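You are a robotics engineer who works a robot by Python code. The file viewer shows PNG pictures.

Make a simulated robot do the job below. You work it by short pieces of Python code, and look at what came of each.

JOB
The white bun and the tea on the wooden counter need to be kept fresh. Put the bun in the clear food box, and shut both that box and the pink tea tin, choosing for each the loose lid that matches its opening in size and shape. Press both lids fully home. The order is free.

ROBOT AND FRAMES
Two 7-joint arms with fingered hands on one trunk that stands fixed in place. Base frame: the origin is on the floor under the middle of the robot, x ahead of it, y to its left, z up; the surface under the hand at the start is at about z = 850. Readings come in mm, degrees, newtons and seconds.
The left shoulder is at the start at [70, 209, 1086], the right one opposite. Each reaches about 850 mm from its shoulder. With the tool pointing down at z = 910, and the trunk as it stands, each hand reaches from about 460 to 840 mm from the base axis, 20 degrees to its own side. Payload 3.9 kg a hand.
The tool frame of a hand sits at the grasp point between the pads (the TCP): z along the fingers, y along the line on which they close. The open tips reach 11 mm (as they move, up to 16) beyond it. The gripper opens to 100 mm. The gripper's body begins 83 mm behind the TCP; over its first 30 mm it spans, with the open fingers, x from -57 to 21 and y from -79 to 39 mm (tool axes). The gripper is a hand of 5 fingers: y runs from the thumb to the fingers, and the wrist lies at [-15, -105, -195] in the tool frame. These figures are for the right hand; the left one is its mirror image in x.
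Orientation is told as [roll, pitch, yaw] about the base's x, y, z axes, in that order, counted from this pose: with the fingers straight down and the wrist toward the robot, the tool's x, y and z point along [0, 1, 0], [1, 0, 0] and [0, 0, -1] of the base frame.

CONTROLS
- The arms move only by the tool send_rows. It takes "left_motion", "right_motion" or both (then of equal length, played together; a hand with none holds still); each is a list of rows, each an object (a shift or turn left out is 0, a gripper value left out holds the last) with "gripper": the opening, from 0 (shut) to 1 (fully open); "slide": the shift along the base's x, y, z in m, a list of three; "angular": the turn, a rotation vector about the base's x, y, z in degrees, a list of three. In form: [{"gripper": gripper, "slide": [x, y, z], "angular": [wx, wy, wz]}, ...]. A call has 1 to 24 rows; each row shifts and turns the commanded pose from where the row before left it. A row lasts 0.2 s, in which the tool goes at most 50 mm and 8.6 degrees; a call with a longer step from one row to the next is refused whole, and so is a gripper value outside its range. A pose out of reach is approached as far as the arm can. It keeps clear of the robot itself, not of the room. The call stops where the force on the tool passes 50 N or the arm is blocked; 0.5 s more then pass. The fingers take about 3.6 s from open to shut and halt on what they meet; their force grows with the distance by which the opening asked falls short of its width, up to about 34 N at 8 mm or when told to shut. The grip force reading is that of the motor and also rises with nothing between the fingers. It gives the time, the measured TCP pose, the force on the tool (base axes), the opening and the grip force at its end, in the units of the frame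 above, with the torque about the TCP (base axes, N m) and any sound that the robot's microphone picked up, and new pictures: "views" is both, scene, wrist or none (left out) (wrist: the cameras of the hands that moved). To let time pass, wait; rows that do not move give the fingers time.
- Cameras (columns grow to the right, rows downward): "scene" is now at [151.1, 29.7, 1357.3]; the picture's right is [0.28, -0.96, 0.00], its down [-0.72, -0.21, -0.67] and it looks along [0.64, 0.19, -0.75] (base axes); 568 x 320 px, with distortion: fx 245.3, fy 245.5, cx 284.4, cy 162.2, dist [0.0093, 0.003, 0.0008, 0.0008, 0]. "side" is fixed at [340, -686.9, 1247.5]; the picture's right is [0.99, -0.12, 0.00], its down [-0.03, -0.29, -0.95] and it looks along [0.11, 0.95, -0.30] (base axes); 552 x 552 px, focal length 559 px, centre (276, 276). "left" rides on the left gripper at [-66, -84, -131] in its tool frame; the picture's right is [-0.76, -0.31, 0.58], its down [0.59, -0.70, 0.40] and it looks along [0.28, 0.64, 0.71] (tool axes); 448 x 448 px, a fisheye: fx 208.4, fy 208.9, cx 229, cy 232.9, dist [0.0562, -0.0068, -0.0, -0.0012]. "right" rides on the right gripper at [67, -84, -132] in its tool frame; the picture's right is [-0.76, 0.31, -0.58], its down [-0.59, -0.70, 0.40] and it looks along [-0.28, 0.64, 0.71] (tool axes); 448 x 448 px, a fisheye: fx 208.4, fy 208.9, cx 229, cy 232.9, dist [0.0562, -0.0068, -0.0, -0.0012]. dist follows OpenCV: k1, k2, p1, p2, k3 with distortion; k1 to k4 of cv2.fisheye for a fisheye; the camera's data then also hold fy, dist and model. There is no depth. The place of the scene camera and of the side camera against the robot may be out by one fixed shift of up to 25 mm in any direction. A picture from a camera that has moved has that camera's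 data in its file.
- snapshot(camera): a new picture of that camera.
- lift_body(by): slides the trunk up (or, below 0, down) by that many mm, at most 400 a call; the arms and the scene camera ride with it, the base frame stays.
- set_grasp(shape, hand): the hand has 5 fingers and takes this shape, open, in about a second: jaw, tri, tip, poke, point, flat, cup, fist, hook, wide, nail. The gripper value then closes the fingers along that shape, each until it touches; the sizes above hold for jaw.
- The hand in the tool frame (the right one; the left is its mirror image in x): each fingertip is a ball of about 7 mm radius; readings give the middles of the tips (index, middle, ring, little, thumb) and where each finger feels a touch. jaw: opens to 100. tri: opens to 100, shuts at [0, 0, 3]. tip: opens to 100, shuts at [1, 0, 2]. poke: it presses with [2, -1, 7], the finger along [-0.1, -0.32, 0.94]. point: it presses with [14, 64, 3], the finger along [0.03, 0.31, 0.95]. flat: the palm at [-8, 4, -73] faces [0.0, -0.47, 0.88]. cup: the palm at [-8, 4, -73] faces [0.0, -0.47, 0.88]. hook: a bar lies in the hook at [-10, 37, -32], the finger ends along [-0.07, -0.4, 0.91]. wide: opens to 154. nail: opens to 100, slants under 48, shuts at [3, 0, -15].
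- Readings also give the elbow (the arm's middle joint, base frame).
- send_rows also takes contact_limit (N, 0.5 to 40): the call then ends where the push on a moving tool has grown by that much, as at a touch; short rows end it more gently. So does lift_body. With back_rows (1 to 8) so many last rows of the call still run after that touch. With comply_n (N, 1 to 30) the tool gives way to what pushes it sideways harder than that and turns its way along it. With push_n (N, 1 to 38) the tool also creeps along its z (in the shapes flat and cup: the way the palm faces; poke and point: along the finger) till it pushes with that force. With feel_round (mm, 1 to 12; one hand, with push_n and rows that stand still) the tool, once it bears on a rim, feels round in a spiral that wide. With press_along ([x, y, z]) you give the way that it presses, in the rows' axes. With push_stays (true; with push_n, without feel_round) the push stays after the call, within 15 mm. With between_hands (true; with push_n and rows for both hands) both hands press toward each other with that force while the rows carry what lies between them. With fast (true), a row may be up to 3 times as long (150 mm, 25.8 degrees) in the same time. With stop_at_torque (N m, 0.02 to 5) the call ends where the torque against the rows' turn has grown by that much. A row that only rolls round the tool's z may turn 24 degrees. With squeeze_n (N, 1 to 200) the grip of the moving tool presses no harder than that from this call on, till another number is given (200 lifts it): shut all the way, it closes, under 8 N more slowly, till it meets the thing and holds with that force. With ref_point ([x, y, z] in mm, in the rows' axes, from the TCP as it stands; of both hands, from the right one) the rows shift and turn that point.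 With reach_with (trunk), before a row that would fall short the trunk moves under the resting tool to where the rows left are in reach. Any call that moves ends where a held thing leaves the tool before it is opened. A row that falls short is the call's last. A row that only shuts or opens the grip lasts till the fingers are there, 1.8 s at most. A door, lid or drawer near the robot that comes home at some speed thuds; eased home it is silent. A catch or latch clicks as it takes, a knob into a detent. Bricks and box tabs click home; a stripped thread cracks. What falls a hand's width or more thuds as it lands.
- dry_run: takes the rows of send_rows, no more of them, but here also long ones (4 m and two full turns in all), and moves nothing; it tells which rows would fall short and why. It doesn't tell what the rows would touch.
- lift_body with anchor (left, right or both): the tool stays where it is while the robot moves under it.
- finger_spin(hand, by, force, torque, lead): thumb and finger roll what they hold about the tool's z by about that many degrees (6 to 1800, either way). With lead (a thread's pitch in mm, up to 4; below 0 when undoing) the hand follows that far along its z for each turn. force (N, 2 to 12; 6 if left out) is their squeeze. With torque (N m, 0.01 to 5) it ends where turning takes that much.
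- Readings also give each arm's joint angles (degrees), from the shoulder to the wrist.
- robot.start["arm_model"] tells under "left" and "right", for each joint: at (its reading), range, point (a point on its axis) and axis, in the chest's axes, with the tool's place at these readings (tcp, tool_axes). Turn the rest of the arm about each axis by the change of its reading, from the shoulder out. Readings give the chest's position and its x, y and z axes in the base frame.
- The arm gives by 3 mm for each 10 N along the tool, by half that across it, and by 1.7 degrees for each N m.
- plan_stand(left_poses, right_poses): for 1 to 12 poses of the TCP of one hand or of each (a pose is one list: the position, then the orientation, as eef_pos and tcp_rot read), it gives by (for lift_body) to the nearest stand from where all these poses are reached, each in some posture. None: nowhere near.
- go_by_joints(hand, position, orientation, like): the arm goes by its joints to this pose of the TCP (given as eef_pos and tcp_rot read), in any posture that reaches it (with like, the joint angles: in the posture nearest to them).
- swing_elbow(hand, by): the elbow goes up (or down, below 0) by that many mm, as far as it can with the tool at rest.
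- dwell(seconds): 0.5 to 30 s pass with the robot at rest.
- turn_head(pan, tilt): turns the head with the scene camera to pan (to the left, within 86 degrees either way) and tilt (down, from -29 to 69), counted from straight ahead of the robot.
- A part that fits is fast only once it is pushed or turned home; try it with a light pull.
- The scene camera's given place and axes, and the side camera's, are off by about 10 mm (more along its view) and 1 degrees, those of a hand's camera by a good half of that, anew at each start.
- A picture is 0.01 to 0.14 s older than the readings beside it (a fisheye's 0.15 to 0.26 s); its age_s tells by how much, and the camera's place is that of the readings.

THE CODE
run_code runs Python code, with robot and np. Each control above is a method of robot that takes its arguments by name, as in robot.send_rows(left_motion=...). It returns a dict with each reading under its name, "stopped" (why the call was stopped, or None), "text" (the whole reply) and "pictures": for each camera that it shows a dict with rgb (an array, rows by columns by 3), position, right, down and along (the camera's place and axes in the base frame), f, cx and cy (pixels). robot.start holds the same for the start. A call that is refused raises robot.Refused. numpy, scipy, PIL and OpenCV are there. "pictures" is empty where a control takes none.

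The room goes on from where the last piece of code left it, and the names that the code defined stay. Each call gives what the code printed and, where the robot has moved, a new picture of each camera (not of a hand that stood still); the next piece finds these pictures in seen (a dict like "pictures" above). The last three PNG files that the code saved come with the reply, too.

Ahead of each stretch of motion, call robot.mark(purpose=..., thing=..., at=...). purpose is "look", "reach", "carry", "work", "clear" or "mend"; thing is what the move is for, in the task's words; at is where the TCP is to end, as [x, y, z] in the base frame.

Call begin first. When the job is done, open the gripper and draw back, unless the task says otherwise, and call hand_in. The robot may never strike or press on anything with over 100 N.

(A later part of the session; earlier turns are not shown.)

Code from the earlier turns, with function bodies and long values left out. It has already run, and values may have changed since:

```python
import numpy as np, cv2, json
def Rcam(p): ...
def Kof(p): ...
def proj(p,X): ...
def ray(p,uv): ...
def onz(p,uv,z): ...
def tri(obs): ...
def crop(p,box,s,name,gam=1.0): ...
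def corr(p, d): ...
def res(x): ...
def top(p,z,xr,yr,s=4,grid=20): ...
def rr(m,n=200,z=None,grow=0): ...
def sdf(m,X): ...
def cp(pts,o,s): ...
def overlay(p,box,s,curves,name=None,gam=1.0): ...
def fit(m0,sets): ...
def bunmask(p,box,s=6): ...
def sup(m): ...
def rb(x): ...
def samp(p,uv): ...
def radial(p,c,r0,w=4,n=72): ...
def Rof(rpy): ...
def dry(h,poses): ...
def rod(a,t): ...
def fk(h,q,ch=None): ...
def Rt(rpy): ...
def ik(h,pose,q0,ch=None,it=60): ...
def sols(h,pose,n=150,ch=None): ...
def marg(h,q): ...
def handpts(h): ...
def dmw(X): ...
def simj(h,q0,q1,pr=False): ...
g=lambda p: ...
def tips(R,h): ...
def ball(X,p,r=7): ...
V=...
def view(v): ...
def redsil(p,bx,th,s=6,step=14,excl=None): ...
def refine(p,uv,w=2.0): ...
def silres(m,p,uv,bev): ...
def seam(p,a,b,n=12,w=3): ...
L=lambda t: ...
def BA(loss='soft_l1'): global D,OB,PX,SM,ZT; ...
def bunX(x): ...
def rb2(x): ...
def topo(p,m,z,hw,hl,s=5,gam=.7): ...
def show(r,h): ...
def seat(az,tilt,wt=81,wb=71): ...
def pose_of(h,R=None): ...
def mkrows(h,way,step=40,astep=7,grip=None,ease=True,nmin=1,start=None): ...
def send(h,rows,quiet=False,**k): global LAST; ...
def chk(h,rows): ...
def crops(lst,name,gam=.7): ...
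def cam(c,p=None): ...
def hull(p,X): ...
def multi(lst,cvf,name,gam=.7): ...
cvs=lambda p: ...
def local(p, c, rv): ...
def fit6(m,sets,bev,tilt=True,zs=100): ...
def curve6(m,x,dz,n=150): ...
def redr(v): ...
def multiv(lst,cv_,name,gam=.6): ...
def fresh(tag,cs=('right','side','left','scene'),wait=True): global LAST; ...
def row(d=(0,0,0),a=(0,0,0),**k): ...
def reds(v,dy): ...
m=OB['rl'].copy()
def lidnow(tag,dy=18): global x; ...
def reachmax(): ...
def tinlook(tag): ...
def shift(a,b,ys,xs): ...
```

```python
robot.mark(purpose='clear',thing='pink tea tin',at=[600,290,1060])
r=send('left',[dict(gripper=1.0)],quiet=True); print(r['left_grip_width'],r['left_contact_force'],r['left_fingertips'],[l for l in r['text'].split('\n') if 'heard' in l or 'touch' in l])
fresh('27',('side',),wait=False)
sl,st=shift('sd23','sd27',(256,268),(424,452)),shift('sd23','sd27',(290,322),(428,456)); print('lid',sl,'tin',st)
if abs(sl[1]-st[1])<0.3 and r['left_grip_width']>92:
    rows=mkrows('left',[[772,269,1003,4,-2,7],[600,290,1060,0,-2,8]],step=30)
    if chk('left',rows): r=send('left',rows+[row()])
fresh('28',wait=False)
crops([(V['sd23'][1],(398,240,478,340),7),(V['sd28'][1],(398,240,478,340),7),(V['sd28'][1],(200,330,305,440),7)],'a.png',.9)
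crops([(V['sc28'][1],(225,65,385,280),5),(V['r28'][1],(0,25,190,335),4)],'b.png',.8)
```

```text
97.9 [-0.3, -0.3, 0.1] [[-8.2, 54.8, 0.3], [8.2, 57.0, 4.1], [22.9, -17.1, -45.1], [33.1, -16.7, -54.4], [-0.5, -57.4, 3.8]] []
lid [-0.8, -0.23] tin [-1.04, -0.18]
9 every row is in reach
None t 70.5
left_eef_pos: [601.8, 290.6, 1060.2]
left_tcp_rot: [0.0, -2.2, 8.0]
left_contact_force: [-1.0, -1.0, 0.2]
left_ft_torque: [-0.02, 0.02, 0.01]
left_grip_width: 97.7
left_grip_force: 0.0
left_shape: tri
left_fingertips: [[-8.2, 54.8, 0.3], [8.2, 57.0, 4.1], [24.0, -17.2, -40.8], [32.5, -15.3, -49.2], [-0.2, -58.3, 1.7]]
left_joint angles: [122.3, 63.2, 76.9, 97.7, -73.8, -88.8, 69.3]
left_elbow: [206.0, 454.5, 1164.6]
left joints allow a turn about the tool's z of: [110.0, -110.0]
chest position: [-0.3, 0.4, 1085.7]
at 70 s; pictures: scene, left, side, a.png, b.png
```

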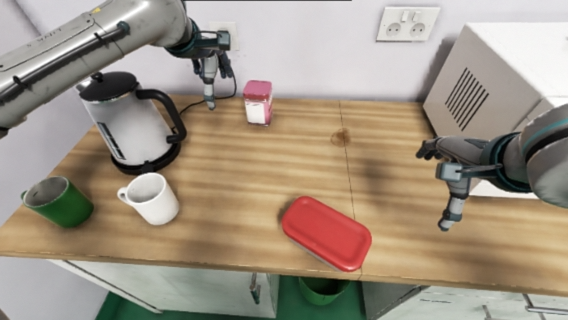

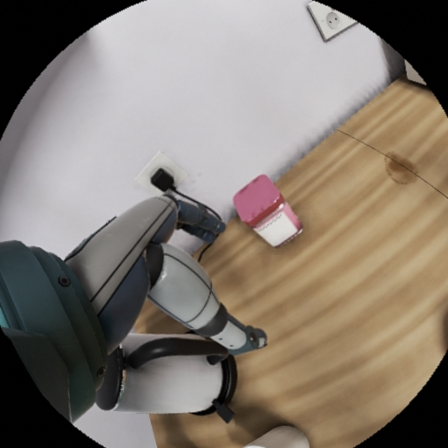

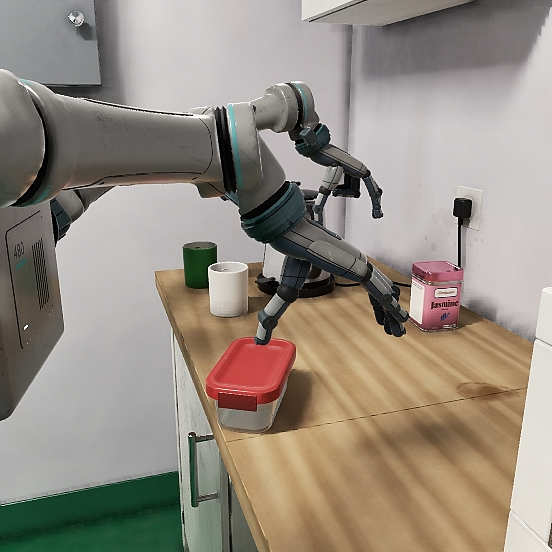

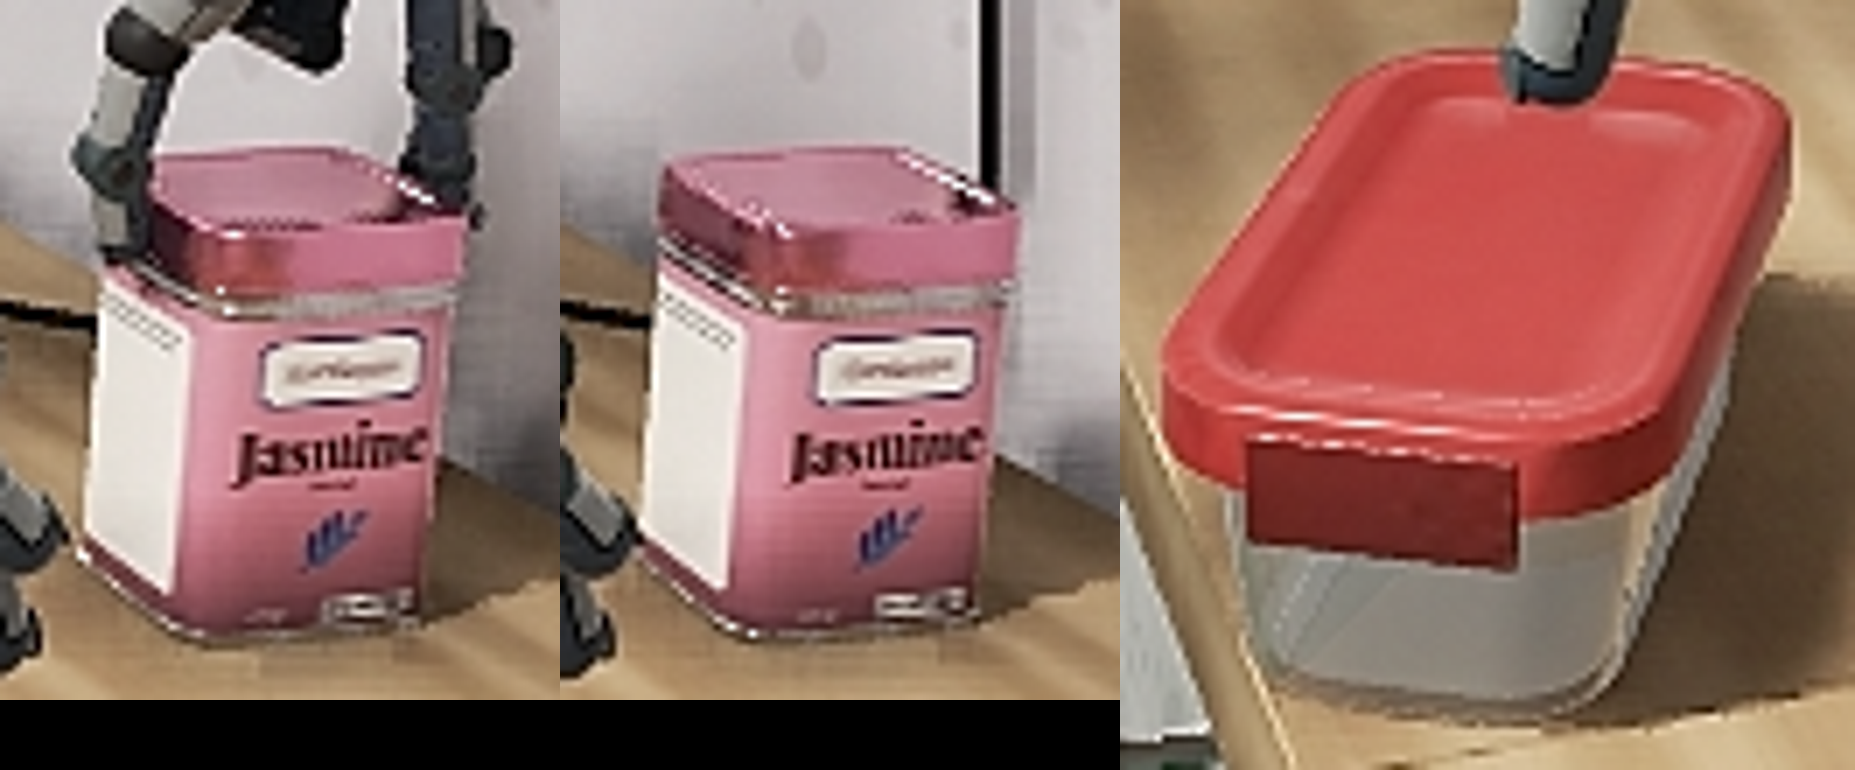

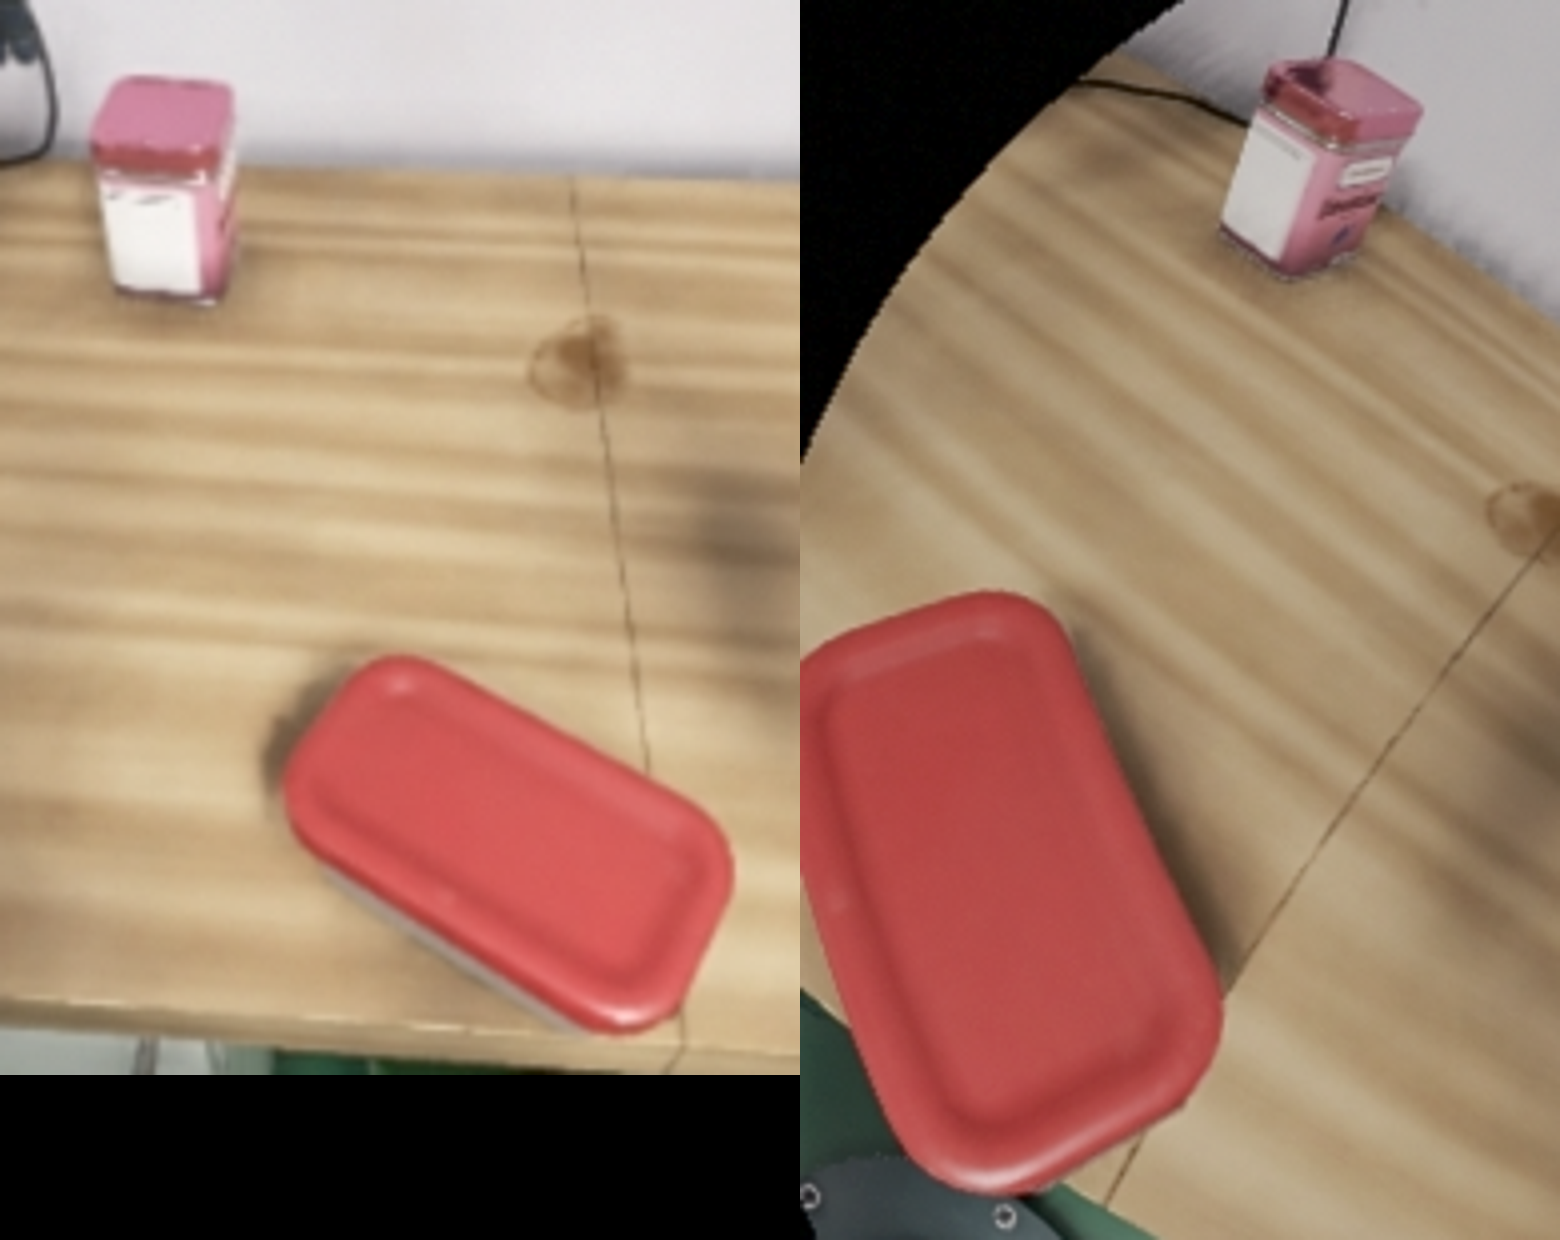

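```python
print('tab',shift('sd12','sd28',(390,414),(212,264)))
us=refine(V['sd28'][1],redsil(V['sd28'][1],(195,325,305,420),.27,step=15),1.0); us=us[~((us[:,0]>252)&(us[:,0]<274)&(us[:,1]<350))&~((us[:,0]>215)&(us[:,0]<260)&(us[:,1]>398))]
uc=refine(V['sc28'][1],redsil(V['sc28'][1],(272,188,382,280),.27,step=15),1.0)
m[:4]=[404,4,917,71.5]; print(fit6(m,[(view('sd28'),us),(view('sc28'),uc)],3))
```

```text
tab [-1.27, 0.57]
(array([403. ,   4.6, 916.5,  71.3,  -0.1,  -0.2]), np.float64(0.19542826170576189))
at 70 s; pictures: none, as the robot has not moved
```

Request:
hand_in()

```text
Handed in.
```

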